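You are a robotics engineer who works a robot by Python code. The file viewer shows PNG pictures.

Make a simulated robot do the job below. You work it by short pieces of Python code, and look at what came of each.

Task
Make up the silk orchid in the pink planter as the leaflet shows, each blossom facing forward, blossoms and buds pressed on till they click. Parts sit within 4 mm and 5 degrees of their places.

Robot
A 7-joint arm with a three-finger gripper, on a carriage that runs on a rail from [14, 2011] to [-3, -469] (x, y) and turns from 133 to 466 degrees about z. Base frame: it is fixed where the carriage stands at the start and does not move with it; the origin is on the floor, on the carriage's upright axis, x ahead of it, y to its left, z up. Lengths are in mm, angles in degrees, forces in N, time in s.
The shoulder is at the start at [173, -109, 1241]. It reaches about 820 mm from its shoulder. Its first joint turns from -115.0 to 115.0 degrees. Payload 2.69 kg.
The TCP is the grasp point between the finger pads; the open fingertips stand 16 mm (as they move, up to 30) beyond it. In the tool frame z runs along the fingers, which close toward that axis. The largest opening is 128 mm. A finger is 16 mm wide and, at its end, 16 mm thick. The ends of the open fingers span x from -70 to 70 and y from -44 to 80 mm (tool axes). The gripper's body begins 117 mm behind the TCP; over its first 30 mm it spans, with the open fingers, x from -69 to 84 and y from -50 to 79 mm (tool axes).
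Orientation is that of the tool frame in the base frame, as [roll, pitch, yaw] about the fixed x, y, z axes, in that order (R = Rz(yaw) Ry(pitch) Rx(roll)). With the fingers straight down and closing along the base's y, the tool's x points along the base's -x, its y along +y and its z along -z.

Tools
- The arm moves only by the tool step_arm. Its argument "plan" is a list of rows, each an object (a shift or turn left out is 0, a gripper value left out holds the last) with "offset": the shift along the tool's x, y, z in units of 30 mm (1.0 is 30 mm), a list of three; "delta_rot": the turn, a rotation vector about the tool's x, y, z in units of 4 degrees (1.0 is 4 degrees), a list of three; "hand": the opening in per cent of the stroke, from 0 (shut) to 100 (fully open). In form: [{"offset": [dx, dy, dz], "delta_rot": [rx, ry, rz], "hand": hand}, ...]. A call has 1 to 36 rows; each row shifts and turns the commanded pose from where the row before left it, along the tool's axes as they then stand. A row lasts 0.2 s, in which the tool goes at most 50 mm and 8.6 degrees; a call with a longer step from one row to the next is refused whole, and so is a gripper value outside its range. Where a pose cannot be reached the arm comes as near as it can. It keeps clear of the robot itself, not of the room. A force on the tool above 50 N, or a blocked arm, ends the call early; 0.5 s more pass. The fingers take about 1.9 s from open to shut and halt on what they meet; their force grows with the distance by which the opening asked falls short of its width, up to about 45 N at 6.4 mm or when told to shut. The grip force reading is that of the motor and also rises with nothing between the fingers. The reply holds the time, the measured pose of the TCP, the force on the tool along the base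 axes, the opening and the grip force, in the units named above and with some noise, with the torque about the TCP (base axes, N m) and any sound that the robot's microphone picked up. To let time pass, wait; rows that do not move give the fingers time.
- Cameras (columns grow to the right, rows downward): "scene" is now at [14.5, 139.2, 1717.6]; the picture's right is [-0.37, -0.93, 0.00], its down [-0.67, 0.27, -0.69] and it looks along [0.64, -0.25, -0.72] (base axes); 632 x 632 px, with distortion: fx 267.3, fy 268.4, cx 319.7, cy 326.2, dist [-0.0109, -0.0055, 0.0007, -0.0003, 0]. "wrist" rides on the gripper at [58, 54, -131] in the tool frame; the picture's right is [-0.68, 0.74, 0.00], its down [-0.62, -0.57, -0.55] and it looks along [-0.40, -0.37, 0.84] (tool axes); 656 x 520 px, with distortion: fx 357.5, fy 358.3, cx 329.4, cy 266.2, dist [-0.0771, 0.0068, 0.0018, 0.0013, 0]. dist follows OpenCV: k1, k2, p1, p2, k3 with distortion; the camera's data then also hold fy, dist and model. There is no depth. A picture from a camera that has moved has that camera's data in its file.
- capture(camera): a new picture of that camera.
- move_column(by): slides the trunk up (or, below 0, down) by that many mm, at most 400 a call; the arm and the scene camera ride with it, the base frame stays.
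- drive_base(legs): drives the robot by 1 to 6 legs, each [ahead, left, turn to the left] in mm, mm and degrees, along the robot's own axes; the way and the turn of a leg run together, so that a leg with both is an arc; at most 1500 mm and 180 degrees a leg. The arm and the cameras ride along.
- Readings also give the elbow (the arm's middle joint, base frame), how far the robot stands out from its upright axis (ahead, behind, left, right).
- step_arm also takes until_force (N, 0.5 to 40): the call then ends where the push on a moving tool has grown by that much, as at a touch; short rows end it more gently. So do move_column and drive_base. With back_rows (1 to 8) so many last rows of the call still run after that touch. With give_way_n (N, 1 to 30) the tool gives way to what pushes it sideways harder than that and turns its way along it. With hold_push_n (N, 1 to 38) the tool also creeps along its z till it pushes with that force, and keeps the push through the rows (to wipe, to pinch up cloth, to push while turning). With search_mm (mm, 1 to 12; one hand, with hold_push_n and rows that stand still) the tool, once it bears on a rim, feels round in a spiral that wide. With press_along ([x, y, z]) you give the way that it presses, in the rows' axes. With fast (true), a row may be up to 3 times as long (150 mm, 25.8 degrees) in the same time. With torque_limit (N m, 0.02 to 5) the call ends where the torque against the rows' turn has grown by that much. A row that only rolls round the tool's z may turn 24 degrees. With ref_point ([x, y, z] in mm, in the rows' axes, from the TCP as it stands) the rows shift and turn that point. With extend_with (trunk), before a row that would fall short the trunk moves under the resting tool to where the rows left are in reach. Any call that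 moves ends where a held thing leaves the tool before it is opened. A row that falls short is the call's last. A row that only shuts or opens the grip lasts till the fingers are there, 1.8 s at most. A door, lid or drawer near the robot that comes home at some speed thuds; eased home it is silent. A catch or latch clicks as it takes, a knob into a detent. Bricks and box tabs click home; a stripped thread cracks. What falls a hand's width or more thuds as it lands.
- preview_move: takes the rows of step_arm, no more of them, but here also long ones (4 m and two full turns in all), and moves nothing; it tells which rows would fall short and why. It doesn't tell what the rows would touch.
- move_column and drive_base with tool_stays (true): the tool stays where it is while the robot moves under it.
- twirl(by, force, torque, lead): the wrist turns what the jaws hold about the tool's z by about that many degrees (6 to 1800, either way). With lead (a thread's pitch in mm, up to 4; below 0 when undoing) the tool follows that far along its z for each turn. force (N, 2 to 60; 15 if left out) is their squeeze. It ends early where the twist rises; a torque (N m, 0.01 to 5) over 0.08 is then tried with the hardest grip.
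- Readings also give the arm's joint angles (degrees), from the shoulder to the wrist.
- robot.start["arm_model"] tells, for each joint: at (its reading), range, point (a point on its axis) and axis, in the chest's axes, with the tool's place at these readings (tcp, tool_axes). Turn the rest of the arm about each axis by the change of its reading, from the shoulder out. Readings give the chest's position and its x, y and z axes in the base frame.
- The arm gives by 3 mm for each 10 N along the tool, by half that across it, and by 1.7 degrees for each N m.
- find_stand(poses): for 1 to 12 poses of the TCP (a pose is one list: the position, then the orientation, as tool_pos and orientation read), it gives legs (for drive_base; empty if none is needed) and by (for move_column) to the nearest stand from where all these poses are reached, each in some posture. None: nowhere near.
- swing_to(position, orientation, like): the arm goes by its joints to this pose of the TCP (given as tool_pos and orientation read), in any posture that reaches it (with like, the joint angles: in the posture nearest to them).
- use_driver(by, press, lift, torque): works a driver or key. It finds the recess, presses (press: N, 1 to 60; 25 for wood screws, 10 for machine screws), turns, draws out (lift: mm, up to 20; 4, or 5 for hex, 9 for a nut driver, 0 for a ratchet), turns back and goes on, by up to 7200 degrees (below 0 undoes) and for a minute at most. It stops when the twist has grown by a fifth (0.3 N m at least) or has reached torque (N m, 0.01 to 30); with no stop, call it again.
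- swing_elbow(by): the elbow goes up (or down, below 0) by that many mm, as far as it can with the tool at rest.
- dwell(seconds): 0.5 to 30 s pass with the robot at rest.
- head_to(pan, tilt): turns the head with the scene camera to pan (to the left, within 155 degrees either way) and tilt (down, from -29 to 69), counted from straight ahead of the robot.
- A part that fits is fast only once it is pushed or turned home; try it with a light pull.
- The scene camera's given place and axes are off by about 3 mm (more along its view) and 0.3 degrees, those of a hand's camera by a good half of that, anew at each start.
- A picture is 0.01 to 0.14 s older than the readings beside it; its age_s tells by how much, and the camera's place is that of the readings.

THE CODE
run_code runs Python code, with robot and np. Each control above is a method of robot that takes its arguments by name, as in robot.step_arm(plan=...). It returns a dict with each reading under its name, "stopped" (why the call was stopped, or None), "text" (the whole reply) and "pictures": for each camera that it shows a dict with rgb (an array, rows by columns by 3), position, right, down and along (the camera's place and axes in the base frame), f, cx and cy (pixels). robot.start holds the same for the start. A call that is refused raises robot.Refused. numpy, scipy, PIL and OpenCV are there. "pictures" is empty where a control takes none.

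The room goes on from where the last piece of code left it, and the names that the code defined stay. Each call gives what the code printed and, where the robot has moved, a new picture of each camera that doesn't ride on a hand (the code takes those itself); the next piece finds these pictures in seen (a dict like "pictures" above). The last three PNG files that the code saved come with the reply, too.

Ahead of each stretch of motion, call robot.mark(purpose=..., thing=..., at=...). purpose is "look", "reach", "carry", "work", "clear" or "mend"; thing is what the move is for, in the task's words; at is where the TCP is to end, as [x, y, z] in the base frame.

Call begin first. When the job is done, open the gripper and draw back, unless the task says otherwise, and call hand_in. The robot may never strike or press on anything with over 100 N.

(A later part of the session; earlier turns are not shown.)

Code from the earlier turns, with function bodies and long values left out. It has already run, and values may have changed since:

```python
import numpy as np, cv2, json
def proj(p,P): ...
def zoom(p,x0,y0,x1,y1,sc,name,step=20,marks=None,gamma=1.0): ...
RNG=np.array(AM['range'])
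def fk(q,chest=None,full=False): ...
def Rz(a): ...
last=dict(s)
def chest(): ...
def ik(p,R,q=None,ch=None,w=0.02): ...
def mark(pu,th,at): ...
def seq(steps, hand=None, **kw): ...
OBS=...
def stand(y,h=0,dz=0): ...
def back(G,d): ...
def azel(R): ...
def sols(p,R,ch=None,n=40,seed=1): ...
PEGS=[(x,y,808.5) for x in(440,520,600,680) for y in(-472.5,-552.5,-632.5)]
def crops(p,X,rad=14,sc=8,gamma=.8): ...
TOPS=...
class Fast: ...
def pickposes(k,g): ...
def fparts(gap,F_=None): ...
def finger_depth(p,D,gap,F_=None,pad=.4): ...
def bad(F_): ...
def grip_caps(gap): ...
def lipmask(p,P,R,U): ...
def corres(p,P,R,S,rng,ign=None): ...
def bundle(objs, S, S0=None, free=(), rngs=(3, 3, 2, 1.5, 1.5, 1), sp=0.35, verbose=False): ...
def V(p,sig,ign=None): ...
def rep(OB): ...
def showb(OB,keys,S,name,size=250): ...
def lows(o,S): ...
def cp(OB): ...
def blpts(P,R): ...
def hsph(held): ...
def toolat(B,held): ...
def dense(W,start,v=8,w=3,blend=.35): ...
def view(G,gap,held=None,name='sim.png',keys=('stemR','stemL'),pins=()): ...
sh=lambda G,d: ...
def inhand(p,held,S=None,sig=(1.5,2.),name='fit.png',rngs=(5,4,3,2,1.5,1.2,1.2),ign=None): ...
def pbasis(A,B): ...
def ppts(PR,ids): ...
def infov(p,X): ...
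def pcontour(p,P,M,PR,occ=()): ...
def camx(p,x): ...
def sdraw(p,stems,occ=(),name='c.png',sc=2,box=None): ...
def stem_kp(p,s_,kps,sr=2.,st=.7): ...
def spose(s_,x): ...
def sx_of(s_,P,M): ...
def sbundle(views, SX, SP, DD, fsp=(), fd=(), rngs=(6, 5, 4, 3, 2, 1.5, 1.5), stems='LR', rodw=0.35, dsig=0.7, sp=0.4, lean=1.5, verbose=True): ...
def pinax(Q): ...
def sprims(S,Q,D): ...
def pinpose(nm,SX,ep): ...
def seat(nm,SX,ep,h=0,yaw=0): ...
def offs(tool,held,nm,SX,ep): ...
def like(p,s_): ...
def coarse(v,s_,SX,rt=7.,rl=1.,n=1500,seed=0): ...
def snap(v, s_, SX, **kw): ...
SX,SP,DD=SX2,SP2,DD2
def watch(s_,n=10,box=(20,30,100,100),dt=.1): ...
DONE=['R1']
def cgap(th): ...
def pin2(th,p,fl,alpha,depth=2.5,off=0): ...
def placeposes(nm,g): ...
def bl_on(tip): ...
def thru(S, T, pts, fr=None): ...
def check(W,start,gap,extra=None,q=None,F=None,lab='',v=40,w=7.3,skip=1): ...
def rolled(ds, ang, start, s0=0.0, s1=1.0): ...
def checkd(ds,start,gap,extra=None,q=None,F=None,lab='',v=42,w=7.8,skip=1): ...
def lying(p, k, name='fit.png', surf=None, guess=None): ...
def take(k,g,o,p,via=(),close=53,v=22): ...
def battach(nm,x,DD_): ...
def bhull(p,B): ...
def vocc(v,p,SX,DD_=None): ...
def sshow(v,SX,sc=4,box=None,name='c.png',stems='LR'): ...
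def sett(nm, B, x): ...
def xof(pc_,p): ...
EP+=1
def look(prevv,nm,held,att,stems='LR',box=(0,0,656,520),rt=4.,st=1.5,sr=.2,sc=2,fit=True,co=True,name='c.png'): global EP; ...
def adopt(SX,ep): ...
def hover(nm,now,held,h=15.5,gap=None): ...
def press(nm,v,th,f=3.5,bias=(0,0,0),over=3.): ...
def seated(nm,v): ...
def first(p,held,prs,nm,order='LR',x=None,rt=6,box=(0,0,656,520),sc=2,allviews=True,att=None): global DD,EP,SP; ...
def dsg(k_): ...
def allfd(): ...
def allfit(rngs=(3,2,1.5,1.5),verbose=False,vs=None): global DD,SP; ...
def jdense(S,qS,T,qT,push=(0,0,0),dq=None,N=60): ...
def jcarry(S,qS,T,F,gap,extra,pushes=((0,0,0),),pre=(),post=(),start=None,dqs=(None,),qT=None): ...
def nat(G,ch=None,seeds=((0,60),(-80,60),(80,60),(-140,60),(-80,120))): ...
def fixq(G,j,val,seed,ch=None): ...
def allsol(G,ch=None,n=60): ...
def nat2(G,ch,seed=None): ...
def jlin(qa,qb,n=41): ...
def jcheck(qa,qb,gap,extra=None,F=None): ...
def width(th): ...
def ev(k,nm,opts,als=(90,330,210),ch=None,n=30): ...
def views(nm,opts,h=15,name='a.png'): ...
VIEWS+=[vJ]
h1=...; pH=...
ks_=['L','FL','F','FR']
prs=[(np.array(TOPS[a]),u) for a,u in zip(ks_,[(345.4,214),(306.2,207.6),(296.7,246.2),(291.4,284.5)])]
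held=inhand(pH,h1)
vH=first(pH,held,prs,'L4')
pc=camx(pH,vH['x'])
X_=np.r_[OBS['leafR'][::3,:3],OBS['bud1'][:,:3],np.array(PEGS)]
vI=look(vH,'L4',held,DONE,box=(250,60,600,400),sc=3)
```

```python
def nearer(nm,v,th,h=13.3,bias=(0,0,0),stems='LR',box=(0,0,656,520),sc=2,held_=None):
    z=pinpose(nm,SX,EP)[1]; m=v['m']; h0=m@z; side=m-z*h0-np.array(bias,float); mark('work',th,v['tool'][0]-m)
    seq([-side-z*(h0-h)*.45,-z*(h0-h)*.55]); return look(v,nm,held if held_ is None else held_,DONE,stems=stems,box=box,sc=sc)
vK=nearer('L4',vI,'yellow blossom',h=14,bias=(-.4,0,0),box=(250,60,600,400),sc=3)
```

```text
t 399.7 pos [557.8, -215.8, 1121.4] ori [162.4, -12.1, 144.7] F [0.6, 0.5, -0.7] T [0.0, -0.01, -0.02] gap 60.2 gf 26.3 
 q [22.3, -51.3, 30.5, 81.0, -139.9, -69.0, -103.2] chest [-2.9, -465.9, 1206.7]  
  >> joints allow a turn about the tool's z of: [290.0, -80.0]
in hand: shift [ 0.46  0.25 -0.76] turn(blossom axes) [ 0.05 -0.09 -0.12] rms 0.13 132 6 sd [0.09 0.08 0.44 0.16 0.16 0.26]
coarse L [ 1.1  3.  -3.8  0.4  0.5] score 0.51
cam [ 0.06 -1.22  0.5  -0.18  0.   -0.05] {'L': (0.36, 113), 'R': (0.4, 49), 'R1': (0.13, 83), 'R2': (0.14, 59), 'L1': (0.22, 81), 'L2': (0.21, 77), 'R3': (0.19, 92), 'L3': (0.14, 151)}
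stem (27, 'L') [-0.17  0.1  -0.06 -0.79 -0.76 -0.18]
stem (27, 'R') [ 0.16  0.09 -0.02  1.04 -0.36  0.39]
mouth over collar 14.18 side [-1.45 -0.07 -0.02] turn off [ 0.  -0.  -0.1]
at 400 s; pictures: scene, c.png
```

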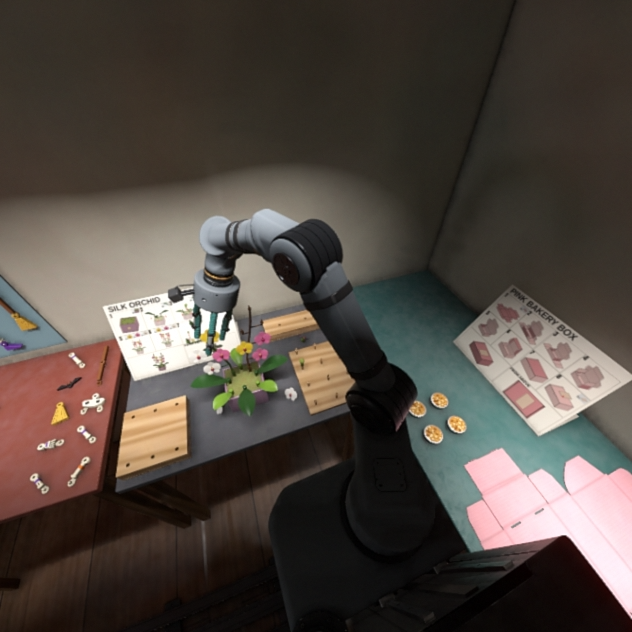

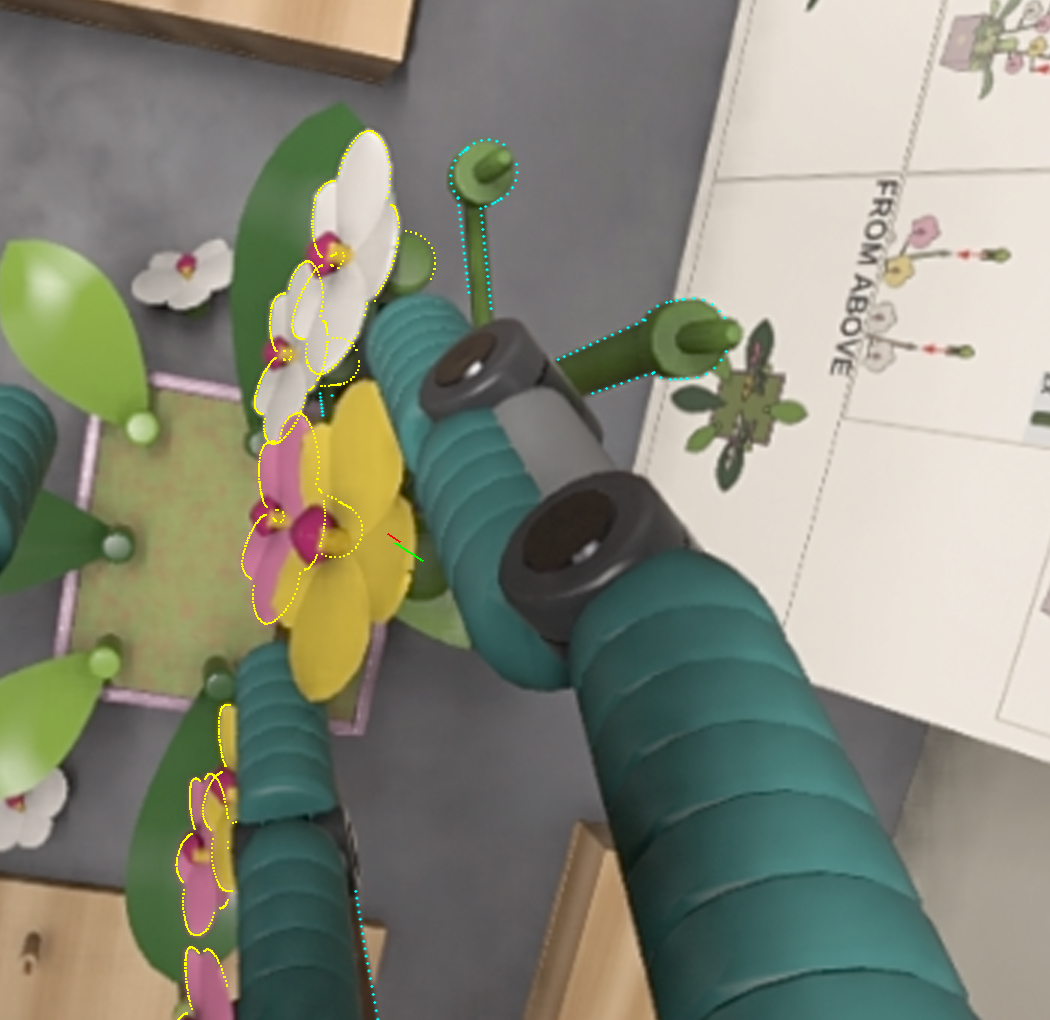

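```python
r=press('L4',vK,'yellow blossom',bias=(-.45,0,0),over=4)
vJ=look(vK,'L4',held,DONE,box=(250,60,600,400),sc=3)
```

```text
t 402.1 pos [556.9, -217.1, 1108.8] ori [162.6, -11.9, 144.8] F [-0.2, -0.4, 0.3] T [-0.13, -0.02, -0.03] gap 60.2 gf 26.4 
 q [22.9, -52.0, 31.7, 82.2, -140.5, -66.3, -104.8] chest [-3.2, -465.8, 1206.7] STOP stopped in row 9: the force on the tool changed by as much as was asked; the commanded pose now lies on the row's line, as far along as the tool got
  >> joints allow a turn about the tool's z of: [290.0, -80.0]
  >> heard: snap
  >> stopped in row 9: the force on the tool changed by as much as was asked; the commanded pose now lies on the row's line, as far along as the tool got
in hand: shift [ 0.44  0.26 -0.75] turn(blossom axes) [ 0.04 -0.08 -0.13] rms 0.11 131 6 sd [0.09 0.08 0.44 0.15 0.16 0.26]
coarse L [-1.1 -0.4 -3.   0.5  0.4] score 0.52
cam [ 1.32  0.37 -0.39  0.05 -0.14  0.02] {'L': (0.29, 125), 'R': (0.25, 42), 'R1': (0.13, 82), 'R2': (0.13, 59), 'L1': (0.15, 77), 'L2': (0.21, 74), 'R3': (0.26, 96), 'L3': (0.13, 149)}
stem (28, 'L') [-0.2   0.06  0.07 -0.71 -0.93 -0.21]
stem (28, 'R') [-0.01 -0.12 -0.01  1.07 -0.44  0.32]
mouth over collar 0.40 side [-0.41 -0.07 -0.01] turn off [-0.2  0.1 -0.2]
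at 402 s; pictures: scene, c.png
```

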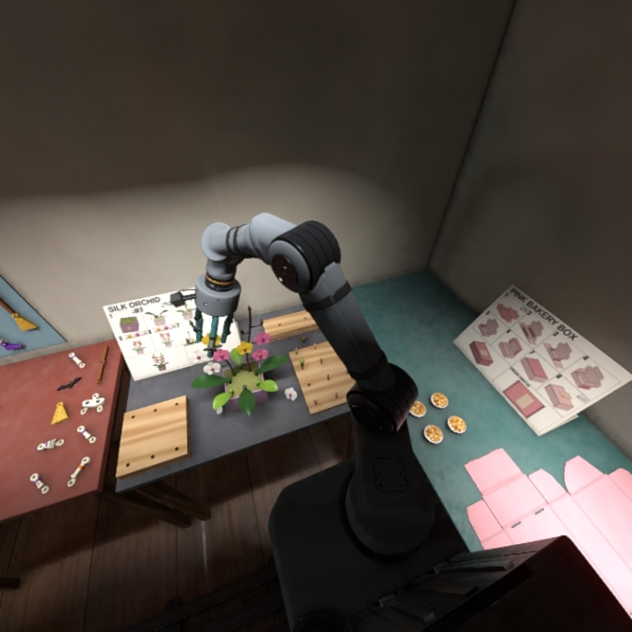

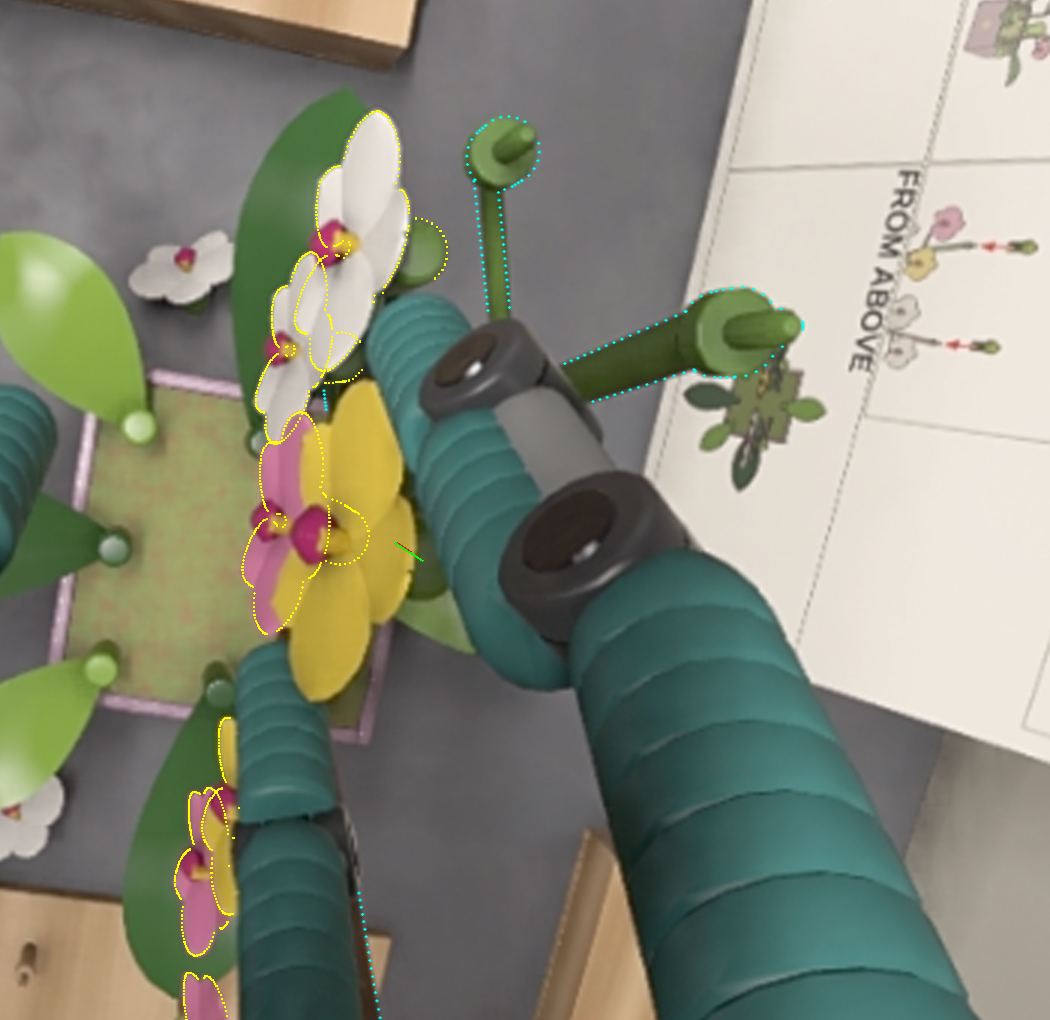

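```python
seated('L4',vJ); VIEWS+=[vJ]; now=vJ['tool']; qn=np.array(last['joint angles'],float); print(chest()[0],azel(chest()[1]) if False else chest()[1][:,0])
def scan3(k,nm,ths,pps,fl,al=330,extra=(),gone=()):
    Fp=Fast([a for a in OBS if a!=k and a not in gone]); Fa=Fast(list(OBS)+list(extra)); print(k,nm,'fl',fl,'al',al,'p',list(pps))
    for th in ths:
        row=[]
        for pp in pps:
            g=pin2(th,pp,fl,al); G,A=pickposes(k,g); H,B,C_=placeposes(nm,g)
            c1=min(Fp(A,66).min(),Fp([G],59).min()); c2=min(Fa([H],65).min(),Fa(B[1:],65).min(),Fa(C_+[H],59).min()); row.append('%4.1f/%4.1f'%(min(c1,30),min(c2,30)))
        print('%4d'%th,' '.join(row))
scan3('w2','R4',range(2,27,6),range(-17,20,6),1)
scan3('w2','R4',range(2,27,6),range(-17,20,6),1,extra=['R5'])
scan3('m3','L5',range(17,33,3),range(43,62,3),1)
scan3('m3','L5',range(-4,15,3),range(77,96,3),-1)
scan3('w1','R5',range(-27,-8,3),range(45,64,3),-1,extra=['R4'])
```

```text
L4 seated off [-0.08  0.41  0.4 ] [-0.1 -0.1  0.2]
[  -3.2 -465.8 1206.7] [1.   0.02 0.  ]
w2 R4 fl 1 al 330 p [-17, -11, -5, 1, 7, 13, 19]
   2 -2.9/15.3  5.2/15.3  4.6/15.3 -0.0/15.3 -3.6/15.4 -6.7/15.5 -6.3/15.6
   8 -5.8/15.1  3.8/15.1  7.1/15.1  2.7/15.2 -1.3/15.2 -4.5/15.3 -5.7/15.4
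  14 -6.6/14.4  0.3/14.4  9.2/14.4  5.8/14.5  1.6/14.5 -1.9/14.6 -7.0/14.8
  20 -8.3/13.7 -2.8/13.7  6.1/13.7  6.1/13.8  3.4/13.8 -4.4/13.9 -9.5/14.1
  26 -7.9/13.1 -5.1/13.1  3.0/13.1  3.2/13.2  0.5/13.2 -7.6/13.3 -9.3/13.4
w2 R4 fl 1 al 330 p [-17, -11, -5, 1, 7, 13, 19]
   2 -2.9/-3.4  5.2/-3.4  4.6/-3.4 -0.0/-3.4 -3.6/-3.3 -6.7/-3.3 -6.3/-3.3
   8 -5.8/-3.6  3.8/-3.5  7.1/-3.5  2.7/-3.5 -1.3/-3.4 -4.5/-3.4 -5.7/-3.3
  14 -6.6/-2.5  0.3/-2.5  9.2/-2.5  5.8/-2.4  1.6/-2.4 -1.9/-2.5 -7.0/-2.7
  20 -8.3/-3.0 -2.8/-3.1  6.1/-3.2  6.1/-3.1  3.4/-3.1 -4.4/-2.9 -9.5/-2.9
  26 -7.9/-3.1 -5.1/-3.1  3.0/-3.0  3.2/-2.9  0.5/-2.8 -7.6/-2.6 -9.3/-2.5
m3 L5 fl 1 al 330 p [43, 46, 49, 52, 55, 58, 61]
  17  4.4/ 8.6  5.6/ 8.6  6.0/ 8.6  3.3/ 8.6  1.0/ 8.7 -0.5/ 8.7 -0.8/ 8.7
  20  6.5/10.2  6.9/10.3  5.4/10.3  2.6/10.3  0.2/10.3 -1.4/10.4 -1.7/10.4
  23  5.4/12.0  5.5/12.0  4.7/12.0  1.8/12.0 -0.7/12.0 -2.5/12.1 -2.7/12.1
  26  3.9/12.0  4.0/12.2  4.1/12.3  1.2/12.4 -1.5/12.5 -3.5/12.7 -3.6/12.8
  29  2.5/11.5  2.6/11.6  2.6/11.7  0.5/11.9 -2.2/12.0 -4.2/12.1 -4.1/12.2
  32  1.1/11.0  1.1/11.2  1.2/11.3 -0.0/11.4 -3.0/11.5 -5.4/11.7 -5.0/11.8
m3 L5 fl -1 al 330 p [77, 80, 83, 86, 89, 92, 95]
  -4 -1.7/-0.8 -0.7/-0.8  0.9/-0.8  0.9/-0.9  0.9/-0.9  0.9/-0.8  0.9/-0.8
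  -1 -2.3/ 0.2 -1.3/ 0.1  0.7/ 0.1  2.3/ 0.1  2.3/ 0.0  2.3/ 0.0  2.3/ 0.0
   2 -2.8/ 1.5 -1.8/ 1.4  0.4/ 1.3  2.5/ 1.3  3.8/ 1.3  3.8/ 1.2 -4.8/ 1.2
   5 -3.5/ 2.9 -2.3/ 2.9  0.1/ 2.8  2.3/ 2.7  4.4/ 2.7 -3.7/ 2.7 -17.0/ 2.2
   8 -4.2/ 4.3 -2.7/ 4.3 -0.2/ 4.2  2.0/ 4.2  4.3/ 3.7 -8.3/ 2.0 -23.0/ 0.4
  11 -4.9/ 5.8 -3.1/ 5.7 -0.5/ 5.7  1.8/ 4.5 -4.2/ 2.9 -18.1/ 0.8 -29.3/-1.3
  14 -5.4/ 7.4 -3.3/ 7.3 -0.7/ 5.9  1.6/ 4.2 -6.5/ 2.6 -21.4/ 0.3 -31.5/-2.0
w1 R5 fl -1 al 330 p [45, 48, 51, 54, 57, 60, 63]
 -27  2.1/12.1  3.1/12.2  3.1/12.4  3.0/12.5  2.9/12.6  2.8/12.7  2.7/12.9
 -24  1.7/12.7  4.4/12.8  4.4/13.0  4.4/13.1  4.4/13.2  4.3/13.4  4.2/13.4
 -21  1.3/12.1  4.2/12.0  5.7/12.0  5.7/11.9  4.9/11.9  2.9/11.8  2.3/11.8
 -18  1.1/10.6  3.9/10.5  6.8/10.4  4.9/10.4  2.7/10.3  0.7/10.3 -4.0/10.3
 -15  0.9/ 9.1  3.8/ 9.0  5.4/ 9.0  3.0/ 8.9  0.5/ 8.8 -3.0/ 8.7 -8.6/ 8.6
 -12  0.8/ 7.6  3.7/ 7.5  3.7/ 7.4  1.0/ 7.3 -1.6/ 7.2 -7.7/ 7.1 -13.7/ 7.0
  -9  0.8/ 6.0  3.7/ 5.9  1.8/ 5.8 -1.1/ 5.7 -4.6/ 5.6 -10.9/ 5.5 -17.4/ 5.4
at 402 s; pictures: none, as the robot has not moved
```

```python
def vert(P,a=0): return (np.array(P,float),Rz(a)@np.diag([-1.,1,-1]))
JOB={}
g=pin2(21,45,1,330); JOB['m3 pick']=pickposes('m3',g)[0]; JOB['L5']=placeposes('L5',g)[0]
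g=pin2(14,-4,1,330); JOB['w2 pick']=pickposes('w2',g)[0]; JOB['R4']=placeposes('R4',g)[0]
g=pin2(-19,52,-1,330); JOB['w1 pick']=pickposes('w1',g)[0]; JOB['R5']=placeposes('R5',g)[0]
JOB['b1']=vert((600.8,-472.4,845)); JOB['b2']=vert((679.6,-632.6,845)); JOB['Lt']=vert((608,-173,1210)); JOB['Rt']=vert((609,-330,1210))
for a,b in JOB.items(): print(a,b[0].round(),np.round(azel(b[1])))
def best(X_,ch,n=14):
    S_=sols(*X_,ch,n=n); out=[]
    if not len(S_): return '--'
    m=np.minimum(S_-RNG[:,0],RNG[:,1]-S_)[:,:6].min(1)
    for sg in(-1,1):
        i=[j for j in np.argsort(-m) if S_[j,5]*sg>0]
        out.append('%s%2.0f q4 %3.0f (%4.0f,%4.0f)'%('-+'[sg>0],m[i[0]],S_[i[0],3],S_[i[0],4],S_[i[0],5]) if i else '-+'[sg>0]+' none')
    return ' | '.join(out)
for lab,ch in [('now',chest()),('y-350',stand(-350,1.3,-55)),('y-350 dz-110',stand(-350,1.3,-110)),('y-466 dz+20',stand(-466,1.3,20))]:
    print(lab)
    for a,b in JOB.items(): print('   %-8s'%a,best(b,ch))
```

```text
m3 pick [ 735. -517.  805.] [-72.  78.]
L5 [ 582. -138. 1132.] [154.  52.]
w2 pick [ 546. -135.  809.] [119.  31.]
R4 [ 561. -292. 1110.] [-180.    9.]
w1 pick [ 495. -383.  802.] [-168.   83.]
R5 [ 551. -359. 1117.] [-149.   59.]
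b1 [ 601. -472.  845.] [-180.   90.]
b2 [ 680. -633.  845.] [-180.   90.]
Lt [ 608. -173. 1210.] [-180.   90.]
Rt [ 609. -330. 1210.] [-180.   90.]
now
   m3 pick  --
   L5       - 9 q4  80 ( 155, -63) | +58 q4  71 ( -65,  85)
   w2 pick  --
   R4       -18 q4 129 (  98, -95) | +17 q4 119 (-139,  91)
   w1 pick  -34 q4 113 (  53,  -3) | +44 q4 103 ( -25,   7)
   R5       -33 q4 100 (-131, -49) | +39 q4 105 (  -5,  28)
   b1       - 0 q4  53 (-164, -60) | +70 q4  77 ( -11,  43)
   b2       - 1 q4  47 (-163, -64) | +53 q4  55 ( -16,  59)
   Lt       --
   Rt       -28 q4  43 (-136,-125) | +45 q4  51 ( -40, 119)
y-350
   m3 pick  --
   L5       -21 q4 114 ( 143, -52) | +47 q4  90 ( -63,  73)
   w2 pick  -26 q4  60 ( 138, -80) | +57 q4  59 ( -79,  87)
   R4       -12 q4 132 (   6, -93) | +13 q4 132 ( 130,  94)
   w1 pick  -36 q4 111 (  43,  -1) | +38 q4 109 ( -23,   2)
   R5       -37 q4 108 (-125, -57) | +41 q4 101 (  22,  59)
   b1       - 0 q4  54 (-164, -60) | +71 q4  73 ( -12,  46)
   b2       --
   Lt       -30 q4  38 (-134,-128) | +41 q4  45 ( -43, 123)
   Rt       -26 q4  46 (-138,-122) | +48 q4  55 ( -39, 116)
y-350 dz-110
   m3 pick  --
   L5       - 8 q4 104 ( 156, -69) | +43 q4  84 ( -64,  83)
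   w2 pick  -28 q4  71 ( 136, -79) | +69 q4  71 ( -78,  87)
   R4       -11 q4 136 (  -0, -84) | + 9 q4 138 ( 130,  85)
   w1 pick  -24 q4 123 (  19,  -1) | +27 q4  94 (  -8,  24)
   R5       -37 q4  90 (-127, -72) | +34 q4  97 (  15,  70)
   b1       - 1 q4  60 (-163, -63) | +72 q4  75 ( -14,  52)
   b2       --
   Lt       --
   Rt       -13 q4  30 (-117,-151) | +14 q4  31 ( -62, 150)
y-466 dz+20
   m3 pick  --
   L5       -21 q4  97 ( 143, -57) | +65 q4  75 ( -64,  75)
   w2 pick  --
   R4       -23 q4 124 (  99,-100) | +20 q4 127 (-143, 101)
   w1 pick  -49 q4  98 (  53,  -4) | +51 q4  96 ( -91,   3)
   R5       -21 q4 126 (-108, -30) | +37 q4 108 (  42,  36)
   b1       - 0 q4  39 (-164, -60) | +72 q4  75 (  -8,  33)
   b2       - 2 q4  30 (-162, -66) | +39 q4  41 ( -16,  58)
   Lt       -23 q4  34 (-141,-117) | +40 q4  42 ( -36, 111)
   Rt       -15 q4  56 (-149,-101) | +55 q4  61 ( -30,  98)
at 402 s; pictures: none, as the robot has not moved
```

```python
for lab,ch in [('h25',stand(-466,25,-55)),('h32',stand(-466,32,-55)),('h25 y-440',stand(-440,25,-55)),('h30 dz-90',stand(-466,30,-90))]:
    print(lab)
    for a,b in JOB.items(): print('   %-8s'%a,best(b,ch))
print({a:b for a,b in last.items() if a not in('text',)})
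```

```text
q4  95 ( 152, -64) | +54 q4  78 ( -64,  81)
   w2 pick  --
   R4       -20 q4 125 (  26, -86) | + 7 q4 140 (-145,  99)
   w1 pick  -26 q4 121 (  12, -11) | +37 q4 110 (  66,   4)
   R5       -33 q4  95 (-130, -53) | +37 q4  98 (  23,  52)
   b1       - 0 q4  54 (-164, -60) | +72 q4  75 ( -11,  44)
   b2       - 4 q4  37 (-160, -71) | +44 q4  46 ( -18,  65)
   Lt       --
   Rt       -32 q4  35 (-132,-131) | +45 q4  51 ( -40, 119)
h32
   m3 pick  --
   L5       -13 q4  96 ( 151, -62) | +54 q4  78 ( -57,  60)
   w2 pick  --
   R4       -17 q4 123 (  24, -84) | + 6 q4 141 (-146, 100)
   w1 pick  -34 q4 113 (  49,  -3) | +38 q4 109 (  65,   4)
   R5       -33 q4  93 (-130, -54) | +37 q4 107 (  26,  49)
   b1       - 0 q4  54 (-164, -60) | +72 q4  75 ( -11,  44)
   b2       - 5 q4  33 (-159, -74) | +39 q4  41 ( -19,  68)
   Lt       --
   Rt       -30 q4  32 (-131,-133) | +44 q4  50 ( -41, 120)
h25 y-440
   m3 pick  --
   L5       -15 q4 101 ( 149, -60) | +52 q4  82 ( -64,  78)
   w2 pick  - 3 q4  16 ( 161,-106) | +14 q4  16 ( -86, 106)
   R4       -16 q4 125 (  20, -86) | + 5 q4 142 (-149, 101)
   w1 pick  -25 q4 122 (   9, -11) | +38 q4 109 (  64,   4)
   R5       -28 q4  89 (-130, -57) | +36 q4 109 (  26,  50)
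   b1       - 0 q4  54 (-164, -60) | +72 q4  74 ( -12,  45)
   b2       - 6 q4  27 (-158, -78) | +37 q4  39 ( -19,  70)
   Lt       --
   Rt       -31 q4  35 (-133,-131) | +47 q4  54 ( -39, 117)
h30 dz-90
   m3 pick  --
   L5       - 7 q4  90 ( 157, -71) | +51 q4  75 ( -56,  66)
   w2 pick  --
   R4       -20 q4 126 (  22, -79) | + 4 q4 143 (-143,  96)
   w1 pick  -13 q4 134 (   1, -16) | +34 q4 113 ( -25,   5)
   R5       -33 q4  96 (-131, -59) | +38 q4  94 (  17,  59)
   b1       - 9 q4  11 (-152, -94) | +72 q4  75 ( -13,  49)
   b2       - 5 q4  40 (-159, -74) | +45 q4  47 ( -19,  69)
   Lt       --
   Rt       -17 q4  28 (-120,-147) | +18 q4  28 ( -59, 146)
{'stopped': "stopped in row 9: the force on the tool changed by as much as was asked; the commanded pose now lies on the row's line, as far along as the tool got", 'time_s': 402.1, 'tool_pos': [556.9, -217.1, 1108.8], 'orientation': [162.6, -11.9, 144.8], 'force': [-0.2, -0.4, 0.3], 'ft_torque': [-0.13, -0.02, -0.03], 'finger_gap': 60.2, 'gripper_force': 26.4, 'joint angles': [22.9, -52.0, 31.7, 82.2, -140.5, -66.3, -104.8], 'elbow': [358.4, -429.9, 1430.0], 'trunk travel left (down, up)': [-823.0, 167.0], 'robot x, y, heading': [-6.9, -462.2, 1.3], 'stands out': [636.0, 219.0, 2690.0, 219.0], 'chest position': [-3.2, -465.8, 1206.7], 'chest axes': [[0.9998, 0.0216, 0.0002], [-0.0216, 0.9998, 0.0], [-0.0002, 0.0, 1.0]], 'head pan, tilt': [-21.6, 46.4], 'pictures': {'scene': {'position': array([  14.5,  139.2, 1717.6]), 'right': array([-0.37, -0.93,  0.  ]), 'down': array([-0.67,  0.27, -0.69]), 'along': array([ 0.64, -0.25, -0.72]), 'f': 267.3, 'cx': 319.7, 'cy': 326.2, 'fy': 268.4, 'dist': array([-0.01, -0.01,  0.  , -0.  ,  0.  ]), 'model': 'radial', 'age_s': 0.026, 'rgb': array([[[48, 40, 32],
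        [47, 38, 30],
        [50, 41, 32],
        ...,
        [45, 40, 32],
        [46, 40, 32],
        [45, 40, 32]],

       [[47, 39, 31],
        [48, 40, 31],
        [48, 40, 31],
        ...,
        [46, 41, 34],
        [46, 42, 34],
        [46, 41, 33]],

       [[47, 40, 32],
        [48, 41, 32],
        [48, 41, 32],
        ...,
        [46, 41, 34],
        [45, 40, 33],
        [45, 40, 33]],

       ...,

       [[42, 33, 28],
        [41, 32, 27],
        [40, 32, 27],
        ...,
        [30, 20, 14],
        [29, 19, 13],
        [29, 19, 14]],

       [[39, 30, 25],
        [40, 31, 26],
        [41, 32, 28],
        ...,
        [29, 19, 13],
        [29, 19, 13],
        [30, 19, 15]],

       [[39, 29, 26],
        [39, 30, 26],
        [39, 30, 26],
        ...,
        [28, 19, 13],
        [29, 19, 13],
        [29, 19, 14]]], shape=(632, 632, 3), dtype=uint8)}, 'wrist': {'position': array([ 288.6, -412.5, 1287.9]), 'right': array([ 0.68,  0.74, -0.  ]), 'down': array([ 0.62, -0.57,  0.55]), 'along': array([ 0.4 , -0.37, -0.84]), 'f': 357.5, 'cx': 329.4, 'cy': 266.2, 'fy': 358.3, 'dist': array([-0.08,  0.01,  0.  ,  0.  ,  0.  ]), 'model': 'radial', 'age_s': 0.036, 'rgb': array([[[32, 21, 12],
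        [31, 18, 10],
        [31, 18, 11],
        ...,
        [73, 74, 76],
        [74, 75, 77],
        [71, 74, 77]],

       [[32, 20, 12],
        [32, 20, 13],
        [30, 18, 12],
        ...,
        [75, 76, 78],
        [74, 75, 77],
        [73, 75, 78]],

       [[31, 19, 12],
        [31, 19, 12],
        [31, 19, 12],
        ...,
        [75, 76, 78],
        [73, 74, 76],
        [73, 74, 76]],

       ...,

       [[16, 38, 37],
        [16, 38, 36],
        [15, 37, 35],
        ...,
        [14, 25, 23],
        [14, 25, 24],
        [15, 26, 25]],

       [[17, 38, 38],
        [16, 38, 37],
        [16, 38, 37],
        ...,
        [14, 25, 23],
        [14, 25, 24],
        [14, 26, 24]],

       [[20, 40, 40],
        [17, 39, 38],
        [16, 38, 37],
        ...,
        [14, 25, 23],
        [14, 25, 23],
        [15, 26, 25]]], shape=(520, 656, 3), dtype=uint8)}}, 'arm_model': {'at': [43.86, 20.25, 29.12, 83.98, -22.43, 79.07, -86.53], 'range': [[-112.0, 112.0], [-135.0, 135.0], [-18.0, 155.0], [2.0, 147.0], [-164.0, 164.0], [-164.0, 164.0], [-172.0, 172.0]], 'point': [[60.0, 0.0, -100.0], [173.2, -108.8, -20.0], [173.2, -108.8, 0.0], [247.6, -262.1, 233.8], [283.6, -336.2, 236.9], [347.3, -467.4, 174.7], [347.3, -467.4, 104.7]], 'axis': [[0.0, 0.0, -1.0], [0.0, 0.0, -1.0], [0.8996, 0.4368, 0.0], [0.8996, 0.4368, 0.0], [0.4017, -0.8275, -0.3923], [0.8644, 0.0523, -0.5001], [0.0001, 0.0, -1.0]], 'slides': [False, False, False, False, False, False, False], 'tcp': [347.3, -467.4, -105.3], 'tool_axes': [[-1.0, 0.0, -0.0001], [0.0, 1.0, 0.0], [0.0001, 0.0, -1.0]]}, "joints allow a turn about the tool's z of": [290.0, -80.0], 'stopped in row 4': "the force on the tool changed by as much as was asked; the commanded pose now lies on the row's line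, as far along as the tool got", 'mean force': [-0.07, 0.04, 0.11], 'stopped in row 3': "the force on the tool changed by as much as was asked; the commanded pose now lies on the row's line, as far along as the tool got", 'stopped in row 15': "the force on the tool changed by as much as was asked; the commanded pose now lies on the row's line, as far along as the tool got", 'stopped in row 8': "the force on the tool changed by as much as was asked; the commanded pose now lies on the row's line, as far along as the tool got", 'stopped in row 16': "the force on the tool changed by as much as was asked; the commanded pose now lies on the row's line, as far along as the tool got", 'stopped in row 7': "the force on the tool changed by as much as was asked; the commanded pose now lies on the row's line, as far along as the tool got", 'stopped in row 5': "the force on the tool changed by as much as was asked; the commanded pose now lies on the row's line, as far along as the tool got", 'stopped in row 6': "the force on the tool changed by as much as was asked; the commanded pose now lies on the row's line, as far along as the tool got", 'stopped in row 11': "the force on the tool changed by as much as was asked; the commanded pose now lies on the row's line, as far along as the tool got", 'stopped in row 14': "the force on the tool changed by as much as was asked; the commanded pose now lies on the row's line, as far along as the tool got", 'stopped in row 12': "the force on the tool changed by as much as was asked; the commanded pose now lies on the row's line, as far along as the tool got", 'heard': 'snap', 'stopped in row 9': "the force on the tool changed by as much as was asked; the commanded pose now lies on the row's line, as far along as the tool got", 'stopped in row 10':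 "the force on the tool changed by as much as was asked; the commanded pose now lies on the row's line, as far along as the tool got"}
at 402 s; pictures: none, as the robot has not moved
```

```python
def q4of(X_,ch):
    S_=sols(*X_,ch,n=8)
    return S_[:,3].max() if len(S_) else -1
for dz in(-55,-130,-200):
    ch=stand(-466,1.3,dz); print('dz',dz)
    for th in(14,17,20,23,26):
        row=[]
        for pp in(46,49,52,55):
            g=pin2(th,pp,1,330); G=pickposes('m3',g)[0]; row.append('%3.0f (%4.0f,%2.0f)'%((q4of(G,ch),)+tuple(azel(G[1]))))
        print('  ',th,' '.join(row))
g=pin2(7,88,-1,330); G=pickposes('m3',g)[0]; print(G[0],azel(G[1]),best(G,chest()),best(placeposes('L5',g)[0],chest()))
```

```text
dz -55
   14  -1 ( -47,81)  -1 ( -47,84)  -1 ( -48,87)  -1 ( -71,90)
   17  -1 ( -60,80)  -1 ( -67,83)  -1 ( -83,86)  -1 (-129,87)
   20  -1 ( -71,80)  -1 ( -82,82)  -1 (-101,84)  29 (-131,85)
   23  -1 ( -80,78)  -1 ( -92,80)  -1 (-109,82)  39 (-131,82)
   26  -1 ( -88,77)  -1 ( -99,78)  31 (-114,80)  45 (-131,80)
dz -130
   14  -1 ( -47,81)  -1 ( -47,84)  -1 ( -48,87)  16 ( -71,90)
   17  -1 ( -60,80)  -1 ( -67,83)  -1 ( -83,86)  36 (-129,87)
   20  -1 ( -71,80)  -1 ( -82,82)  30 (-101,84)  45 (-131,85)
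   23  -1 ( -80,78)  -1 ( -92,80)  39 (-109,82)  50 (-131,82)
   26  -1 ( -88,77)  30 ( -99,78)  45 (-114,80)  55 (-131,80)
dz -200
   14  -1 ( -47,81)  -1 ( -47,84)  -1 ( -48,87)  25 ( -71,90)
   17  -1 ( -60,80)  -1 ( -67,83)  -1 ( -83,86)  39 (-129,87)
   20  -1 ( -71,80)  -1 ( -82,82)  33 (-101,84)  46 (-131,85)
   23  -1 ( -80,78)  19 ( -92,80)  41 (-109,82)  52 (-131,82)
   26  -1 ( -88,77)  34 ( -99,78)  47 (-114,80)  57 (-131,80)
[ 752.7  -528.06  809.3 ] (np.float64(121.5), np.float64(56.7)) -29 q4  58 ( 135, -43) | +53 q4  55 ( -66,  42) --
at 402 s; pictures: none, as the robot has not moved
```

```python
g=pin2(23,50.5,1,330); JOB['m3 pick']=pickposes('m3',g)[0]; JOB['L5']=placeposes('L5',g)[0]
for dz in(-130,-170,-220):
    ch=stand(-466,1.3,dz); print('dz',dz)
    for a in ['m3 pick','L5','w2 pick','R4','w1 pick','R5']: print('   %-8s'%a,best(JOB[a],ch), '| pre' ,best(back(JOB[a],45) if 'pick' in a else sh(JOB[a],(-22,0,24)),ch))
```

```text
dz -130
   m3 pick  -18 q4  23 (-146, -86) | +29 q4  31 ( -13,  80) | pre -20 q4  25 (-144, -90) | +33 q4  35 ( -15,  83)
   L5       - 0 q4  13 (-164,-138) | +52 q4  54 ( -68, 107) | pre - 0 q4  21 (-164,-137) | +52 q4  55 ( -71, 111)
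   w2 pick  -- | pre --
   R4       -17 q4 130 (  98, -88) | +18 q4 122 (-133,  85) | pre -18 q4 129 ( 103, -89) | +18 q4 126 (-129,  87)
   w1 pick  -12 q4 135 (  10,  -8) | +30 q4 117 ( -19,  10) | pre - 7 q4 140 (  23,  -0) | +29 q4  90 ( -14,  38)
   R5       -18 q4 114 (-135, -56) | +29 q4  99 ( -10,  45) | pre -11 q4 116 (-135, -62) | +27 q4  80 ( -14,  57)
dz -170
   m3 pick  -20 q4  25 (-144, -90) | +32 q4  34 ( -14,  83) | pre -22 q4  25 (-142, -96) | +31 q4  33 ( -17,  90)
   L5       - 0 q4  19 (-164,-138) | +49 q4  51 ( -70, 110) | pre - 0 q4  27 (-164,-138) | +45 q4  47 ( -69, 110)
   w2 pick  - 1 q4  34 ( 163,-109) | +34 q4  36 ( -86, 109) | pre --
   R4       -20 q4 127 ( 100, -85) | +20 q4 121 (-129,  83) | pre -21 q4 126 ( 105, -86) | +20 q4 125 (-125,  86)
   w1 pick  - 8 q4 139 (  23,  -0) | +29 q4  88 ( -14,  38) | pre - 0 q4  70 (-162, -57) | +33 q4 114 (  -1,  29)
   R5       -15 q4 107 (-136, -66) | +29 q4  70 ( -16,  65) | pre - 9 q4 107 (-135, -72) | +30 q4  73 ( -18,  67)
dz -220
   m3 pick  -22 q4  25 (-142, -97) | +30 q4  32 ( -18,  91) | pre -19 q4  21 (-138,-106) | +19 q4  21 ( -25, 106)
   L5       -- | pre --
   w2 pick  - 2 q4  44 ( 162,-108) | +45 q4  47 ( -86, 108) | pre - none | +30 q4  32 ( -92, 122)
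   R4       - 9 q4 108 (  99, -76) | +23 q4 124 (-124,  82) | pre - 6 q4 141 (  17, -46) | +21 q4 122 (-120,  84)
   w1 pick  - 0 q4  67 (-161, -59) | +35 q4 112 (  -2,  31) | pre - 1 q4  68 (-159, -66) | +37 q4  95 ( -17,  49)
   R5       -15 q4  95 (-134, -79) | +34 q4  60 ( -21,  79) | pre -10 q4  94 (-132, -86) | +35 q4  62 ( -23,  82)
at 402 s; pictures: none, as the robot has not moved
```

```python
for dz in(-182,-192,-202):
    ch=stand(-466,1.3,dz); print('dz',dz)
    for a in ['m3 pick','L5','w2 pick']: print('   %-8s'%a,best(JOB[a],ch), '| pre' ,best(back(JOB[a],40) if 'pick' in a else sh(JOB[a],(-18,25,24)),ch))
```

```text
dz -182
   m3 pick  -20 q4  25 (-144, -91) | +32 q4  34 ( -15,  84) | pre -23 q4  25 (-141, -98) | +31 q4  33 ( -18,  91)
   L5       - 0 q4  20 (-164,-138) | +45 q4  47 ( -72, 114) | pre - 1 q4  18 (-163,-140) | +21 q4  23 ( -85, 133)
   w2 pick  - 1 q4  37 ( 163,-108) | +37 q4  39 ( -86, 109) | pre - none | +21 q4  23 ( -93, 123)
dz -192
   m3 pick  -21 q4  25 (-143, -93) | +32 q4  34 ( -16,  86) | pre -22 q4  24 (-141, -99) | +29 q4  31 ( -19,  94)
   L5       - 0 q4  21 (-164,-138) | +40 q4  42 ( -74, 118) | pre --
   w2 pick  - 2 q4  39 ( 162,-108) | +40 q4  42 ( -86, 108) | pre - none | +26 q4  28 ( -92, 121)
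dz -202
   m3 pick  -21 q4  25 (-143, -94) | +32 q4  34 ( -16,  87) | pre -22 q4  28 (-142, -97) | +27 q4  29 ( -20,  96)
   L5       - 0 q4  21 (-164,-138) | +34 q4  36 ( -77, 122) | pre --
   w2 pick  - 2 q4  41 ( 162,-108) | +42 q4  44 ( -86, 108) | pre - none | +29 q4  31 ( -91, 121)
at 402 s; pictures: none, as the robot has not moved
```

```python
k,nm='w2','R4'; chL=(chest()[0]+[0,0,-165],chest()[1])
ev(k,nm,[(14,-4,1)],als=(330,90,210),ch=chL,n=40)
g=pin2(14,-4,1,330); G,A=pickposes(k,g); Fp=Fast([a for a in OBS if a!=k])
for al in(330,90):
    G=pickposes(k,pin2(14,-4,1,al))[0]; print(al,[Fp.why([back(G,d_)],66,n=2) for d_ in (0,20,40,70,100,140)])
views('R4',[(14,-4,1,a) for a in(330,90)])
```

```text
(14, -4, 1, 330) G [ 546. -135.  809.] [119.  31.] [(9.0, 'table', 'tip210', 0), (9.2, 'planter', 'tip330', 0)] H [ 561. -292. 1110.] [-180.    9.] [(15.1, 'stemR', 'tip90', 0)] [(14.4, 'stemR', 'tip90', 0), (20.1, 'L4', 'tip210', 0)]
     pick [(2, [-66, 15, 80, 44, 162, -108, -167]), (0, [-57, 3, 79, 47, 164, -109, -164])] [(45, [-53, -2, 79, 47, -86, 110, -53]), (45, [-52, -2, 79, 47, -86, 110, -53])]
     place [(8, [65, -127, 25, 108, 99, -75, 172]), (8, [65, -127, 25, 108, 99, -75, 172])] [(23, [39, -107, 15, 124, -124, 82, -46]), (22, [47, -113, 19, 119, -124, 80, -47])]
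(14, -4, 1, 90) G [ 546. -135.  809.] [119.  31.] [(9.0, 'table', 'tip330', 0), (9.2, 'planter', 'tip90', 0)] H [ 561. -292. 1110.] [-180.    9.] [(15.1, 'stemR', 'tip210', 0)] [(14.4, 'stemR', 'tip210', 0), (20.1, 'L4', 'tip330', 0)]
(14, -4, 1, 210) G [ 546. -135.  809.] [119.  31.] [(-17.9, 'leafboard', 'camera', 0), (9.0, 'table', 'tip90', 0)] H [ 561. -292. 1110.] [-180.    9.] [(15.1, 'stemR', 'tip330', 0)] [(14.4, 'stemR', 'tip330', 0), (20.1, 'L4', 'tip90', 0)]
330 [[(9.2, 'table', 'tip210', 0), (9.3, 'planter', 'tip330', 0)], [(13.0, 'leafboard', 'k2_210', 0), (19.5, 'table', 'tip210', 0)], [(14.9, 'leafboard', 'k1_210', 0), (21.1, 'leafL', 'k1_330', 0)], [(17.0, 'leafboard', 'k1_210', 0), (46.9, 'table', 'tip90', 0)], [(21.0, 'leafboard', 'tip210', 0), (62.3, 'table', 'tip90', 0)], [(80.8, 'table', 'tip210', 0)]]
90 [[(9.2, 'table', 'tip330', 0), (9.3, 'planter', 'tip90', 0)], [(13.0, 'leafboard', 'k2_330', 0), (19.5, 'table', 'tip330', 0)], [(14.9, 'leafboard', 'k1_330', 0), (21.1, 'leafL', 'k1_90', 0)], [(17.0, 'leafboard', 'k1_330', 0), (46.9, 'table', 'tip210', 0)], [(21.0, 'leafboard', 'tip330', 0), (62.3, 'table', 'tip210', 0)], [(80.8, 'table', 'tip330', 0)]]
at 402 s; pictures: a.png
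```

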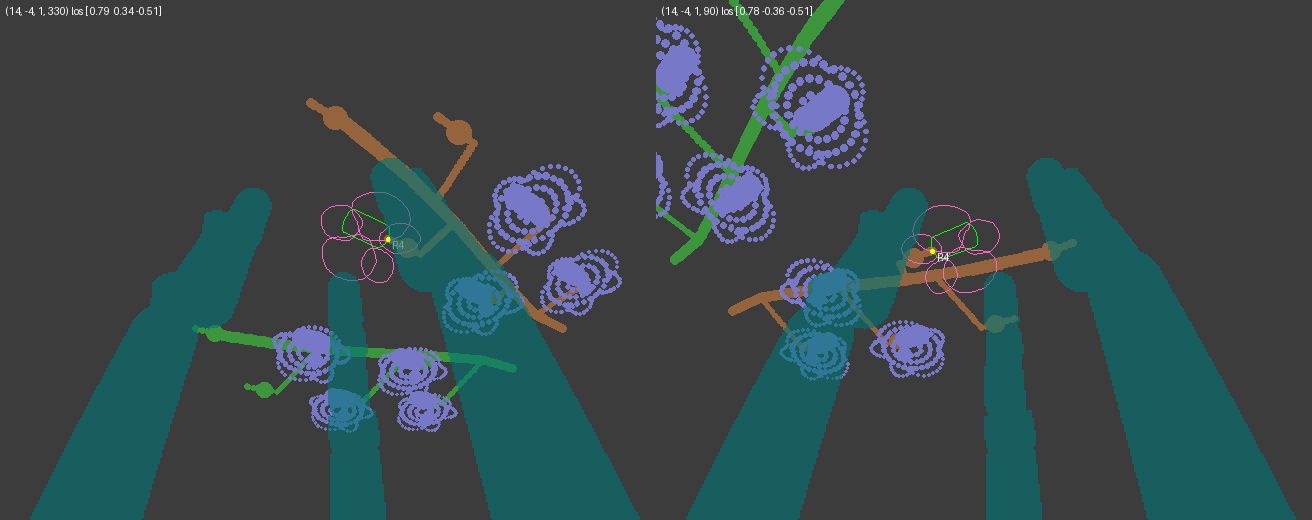

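```python
g=pin2(14,-4,1,330); G,A=pickposes(k,g); H,B,C_=placeposes(nm,g); Fa=Fast(list(OBS))
for l_ in('leafFL','leafL','leafF'): print(l_,OBS[l_][:,:3].min(0).round(),OBS[l_][:,:3].max(0).round())
q0=np.array([-53,-2,79,47,-86,110,-53.])
def rq(X_,ch,q=q0):
    q_,e=ik(*X_,q,ch,w=.002); return q_,e
T=back(G,42)
for dz in(0,30,60,100):
    print('dz',dz)
    for dy in(-30,0,20,40):
        row=[]
        for dx in(-100,-70,-45,-20,0):
            X_=sh(T,(dx,dy,dz)); q_,e=rq(X_,chL); row.append('%5.1f q4=%3.0f%s'%(min(Fa([X_],66).min(),40),q_[3],'!' if e>1 else ' '))
        print('  dy %3d'%dy,' '.join(row))
```

```text
leafFL [ 481. -209.  820.] [ 541. -148.  886.]
leafL [ 558. -208.  820.] [611. -85. 899.]
leafF [ 417. -278.  820.] [ 539. -224.  899.]
dz 0
  dy -30  22.0 q4=  8!   5.1 q4=  4!  -6.2 q4=  2!  -0.6 q4=  2!   8.6 q4=  2!
  dy   0  14.0 q4=  3!  14.0 q4=  2!  14.0 q4=  2!  14.0 q4=  2!  14.0 q4=  2!
  dy  20   2.8 q4=  2!   2.7 q4=  2!   2.8 q4=  2!   2.8 q4=  2!   2.8 q4=  2!
  dy  40  -3.6 q4=  2!  -3.2 q4=  2!  -3.5 q4=  2!  -3.6 q4=  2!  -3.6 q4=  2!
dz 30
  dy -30  22.0 q4= 13!  -6.2 q4=  9!  -7.7 q4=  5!  -7.1 q4=  2!   4.0 q4=  2!
  dy   0  22.0 q4=  8!   4.0 q4=  4!   1.6 q4=  2!  11.4 q4=  2!   5.5 q4=  2!
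  dy  20  22.0 q4=  4!  22.0 q4=  2!  21.4 q4=  2!  22.0 q4=  2!   9.1 q4=  2!
  dy  40  22.0 q4=  2!  22.0 q4=  2!  22.0 q4=  2!  22.0 q4=  2!  13.3 q4=  2!
dz 60
  dy -30  22.0 q4= 18!  21.3 q4= 14!  19.9 q4= 10!   2.0 q4=  5!  -0.3 q4=  2!
  dy   0  22.0 q4= 12!  22.0 q4=  8!  22.0 q4=  4!  16.0 q4=  2!  10.1 q4=  2!
  dy  20  22.0 q4=  9!  22.0 q4=  4!  22.0 q4=  2!  22.0 q4=  2!  10.4 q4=  2!
  dy  40  22.0 q4=  5!  22.0 q4=  2!  22.0 q4=  2!  22.0 q4=  2!  16.6 q4=  2!
dz 100
  dy -30  22.0 q4= 23!  21.6 q4= 19!  22.0 q4= 15!   7.6 q4= 10!  -6.2 q4=  6!
  dy   0  22.0 q4= 18!  22.0 q4= 13!  22.0 q4=  9!  17.9 q4=  5!   2.5 q4=  2!
  dy  20  22.0 q4= 14!  22.0 q4=  9!  22.0 q4=  5!  22.0 q4=  2!  16.3 q4=  2!
  dy  40  22.0 q4= 10!  22.0 q4=  5!  22.0 q4=  2!  22.0 q4=  2!  22.0 q4=  2!
at 402 s; pictures: none, as the robot has not moved
```

```python
print(G[0],azel(G[1]),chL[0]); print(rq(G,chL)); print(rq(T,chL)); print(allsol(T,chL,n=20)[:4]); print(allsol(back(JOB['w2 pick'],42),stand(-466,1.3,-220),n=20)[:3])
```

```text
[ 545.97 -135.47  809.27] (np.float64(119.4), np.float64(30.8)) [  -3.2 -465.8 1041.7]
(array([-112.  ,  -72.67,  131.08,    2.  , -149.16,  149.3 ,  -22.88]), np.float64(19.094657224278677))
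(array([-112.  ,  -76.18,  128.07,    2.  , -149.52,  151.42,  -24.14]), np.float64(30.080437860386848))
Traceback (most recent call last):
  File "code379", line 1, in <module>
    print(G[0],azel(G[1]),chL[0]); print(rq(G,chL)); print(rq(T,chL)); print(allsol(T,chL,n=20)[:4]); print(allsol(back(JOB['w2 pick'],42),stand(-466,1.3,-220),n=20)[:3])
                                                                             ~~~~~~^^^^^^^^^^^^
  File "code290", line 3, in allsol
    return [(round(m[i]),S_[i].round().astype(int).tolist(),fk(S_[i],ch or chest(),True)[2][3].round().astype(int).tolist()) for i in np.argsort(-m)]
                                                                                                                                                 ^^
TypeError: bad operand type for unary -: 'list'
at 402 s; pictures: none, as the robot has not moved
```

```python
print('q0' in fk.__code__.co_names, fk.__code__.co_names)
qs0=q0.copy(); q0=np.array(robot.start['arm_model']['at'],float); print(fk(np.array(last['joint angles']),chest())[0],last['tool_pos'])
def rq(X_,ch,q=qs0): return ik(*X_,q,ch,w=.002)
for dz_ in(0,30,60,100):
    print('dz',dz_)
    for dy_ in(-30,0,20,40):
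        row=[]
        for dx_ in(-100,-70,-45,-20,0):
            X_=sh(T,(dx_,dy_,dz_)); q_,e_=rq(X_,chL); row.append('%5.1f q4=%3.0f%s'%(min(Fa([X_],66).min(),40),q_[3],'!' if e_>1 else ' '))
        print('  dy %3d'%dy_,' '.join(row))
```

```text
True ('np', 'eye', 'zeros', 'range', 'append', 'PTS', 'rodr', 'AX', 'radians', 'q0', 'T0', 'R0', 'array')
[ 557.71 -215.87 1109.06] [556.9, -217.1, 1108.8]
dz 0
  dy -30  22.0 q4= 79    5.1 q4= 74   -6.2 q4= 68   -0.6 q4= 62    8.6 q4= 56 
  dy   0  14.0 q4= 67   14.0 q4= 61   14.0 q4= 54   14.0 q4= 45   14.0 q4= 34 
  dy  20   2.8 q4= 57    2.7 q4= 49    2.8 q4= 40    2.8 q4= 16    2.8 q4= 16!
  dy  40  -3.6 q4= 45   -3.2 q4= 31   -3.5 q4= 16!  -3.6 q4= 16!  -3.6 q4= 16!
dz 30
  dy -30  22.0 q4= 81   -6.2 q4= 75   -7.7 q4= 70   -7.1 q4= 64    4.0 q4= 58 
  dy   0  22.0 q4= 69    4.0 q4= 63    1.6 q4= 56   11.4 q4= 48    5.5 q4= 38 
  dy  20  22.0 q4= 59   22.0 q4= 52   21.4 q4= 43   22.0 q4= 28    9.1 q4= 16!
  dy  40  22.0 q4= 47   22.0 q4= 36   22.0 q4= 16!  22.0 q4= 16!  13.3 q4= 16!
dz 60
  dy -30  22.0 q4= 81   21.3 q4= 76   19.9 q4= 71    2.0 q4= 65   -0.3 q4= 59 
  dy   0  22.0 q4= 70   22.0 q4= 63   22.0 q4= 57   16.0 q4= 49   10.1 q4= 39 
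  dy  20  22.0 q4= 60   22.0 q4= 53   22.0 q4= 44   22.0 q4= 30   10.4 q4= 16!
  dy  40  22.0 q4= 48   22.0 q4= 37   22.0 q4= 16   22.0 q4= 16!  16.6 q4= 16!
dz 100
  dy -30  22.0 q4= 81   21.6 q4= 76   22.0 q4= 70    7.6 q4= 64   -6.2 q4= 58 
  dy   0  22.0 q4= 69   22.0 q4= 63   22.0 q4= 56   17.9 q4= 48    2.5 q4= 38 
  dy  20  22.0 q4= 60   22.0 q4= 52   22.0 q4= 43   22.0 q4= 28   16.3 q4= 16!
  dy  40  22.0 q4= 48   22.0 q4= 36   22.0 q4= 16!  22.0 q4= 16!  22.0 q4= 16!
at 402 s; pictures: none, as the robot has not moved
```

```python
res=[]
for tt in [(0,0,0),(-6,0,3),(-10,0,5),(-8,2,8)]:
  for v2 in [(x_,y_,z_) for x_ in(-15,-25,-35) for y_ in(4,10,16) for z_ in(20,30,40)]:
    V2=sh(T,v2); V1=sh(V2,(-25,3,60)); Tt=sh(T,tt); c1=Fa(dense([V2,Tt],V1,v=5),66).min(); c2=Fp(dense([back(G,15),G],Tt,v=5)[:-4],66).min(); res.append((round(min(c1,c2),1),round(rq(V2,chL)[0][3]),round(rq(Tt,chL)[0][3]),tt,v2))
for r_ in sorted(res)[::-1][:12]: print(r_)
zb=-now[1][:,2]; print(zb.round(2),'release',[(gp,Fast([a for a in OBS if a!='L4']).why([now],gp,n=2)) for gp in (60,66)])
for d in [zb*28,zb*25+[-6,0,0],zb*20+[-12,0,0],np.array([-25,-5,15.])]:
    B1=sh(now,d); print(np.round(d),Fa.why(dense([B1],now,v=3),66,n=3),[Fa.why(dense([sh(B1,e_)],B1,v=4),66,n=1) for e_ in ([-50,0,10],[-40,-10,30])])
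```

```text
(np.float64(12.1), 47, 41, (-10, 0, 5), (-25, 4, 40))
(np.float64(12.1), 47, 41, (-10, 0, 5), (-35, 10, 40))
(np.float64(12.1), 46, 41, (-10, 0, 5), (-35, 10, 30))
(np.float64(12.1), 46, 41, (-10, 0, 5), (-35, 10, 20))
(np.float64(12.1), 43, 41, (-10, 0, 5), (-15, 4, 40))
(np.float64(12.1), 43, 41, (-10, 0, 5), (-25, 10, 40))
(np.float64(12.1), 42, 41, (-10, 0, 5), (-15, 4, 30))
(np.float64(12.1), 42, 41, (-10, 0, 5), (-15, 4, 20))
(np.float64(12.1), 42, 41, (-10, 0, 5), (-25, 10, 30))
(np.float64(12.1), 42, 41, (-10, 0, 5), (-35, 16, 40))
(np.float64(12.1), 42, 41, (-10, 0, 5), (-35, 16, 30))
(np.float64(12.1), 41, 41, (-10, 0, 5), (-25, 10, 20))
[-0.01 -0.36  0.93] release [(60, [(10.9, 'stemL', 'k1_90', 0), (316.4, 'table', 'tip330', 0)]), (66, [(8.0, 'stemL', 'k1_90', 0)])]
[ -0. -10.  26.] [(3.3, 'L4', 'tip90', 0), (7.9, 'stemL', 'k1_90', 1), (331.4, 'table', 'tip330', 5)] [[(10.3, 'L4', 'tip210', 0)], [(10.8, 'L4', 'tip210', 0)]]
[-6. -9. 23.] [(3.0, 'L4', 'tip90', 1), (8.1, 'stemL', 'k1_90', 0), (331.3, 'table', 'tip330', 5)] [[(10.6, 'L4', 'tip210', 0)], [(11.0, 'L4', 'tip210', 0)]]
[-12.  -7.  19.] [(2.5, 'L4', 'tip90', 1), (8.4, 'stemL', 'k1_90', 0), (327.5, 'table', 'tip330', 4)] [[(11.7, 'L4', 'tip90', 0)], [(11.9, 'L4', 'tip210', 0)]]
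[-25.  -5.  15.] [(2.1, 'L4', 'tip90', 1), (8.8, 'stemL', 'k1_90', 0), (323.8, 'table', 'tip330', 4)] [[(18.5, 'L4', 'tip90', 0)], [(18.5, 'L4', 'tip90', 0)]]
at 402 s; pictures: none, as the robot has not moved
```

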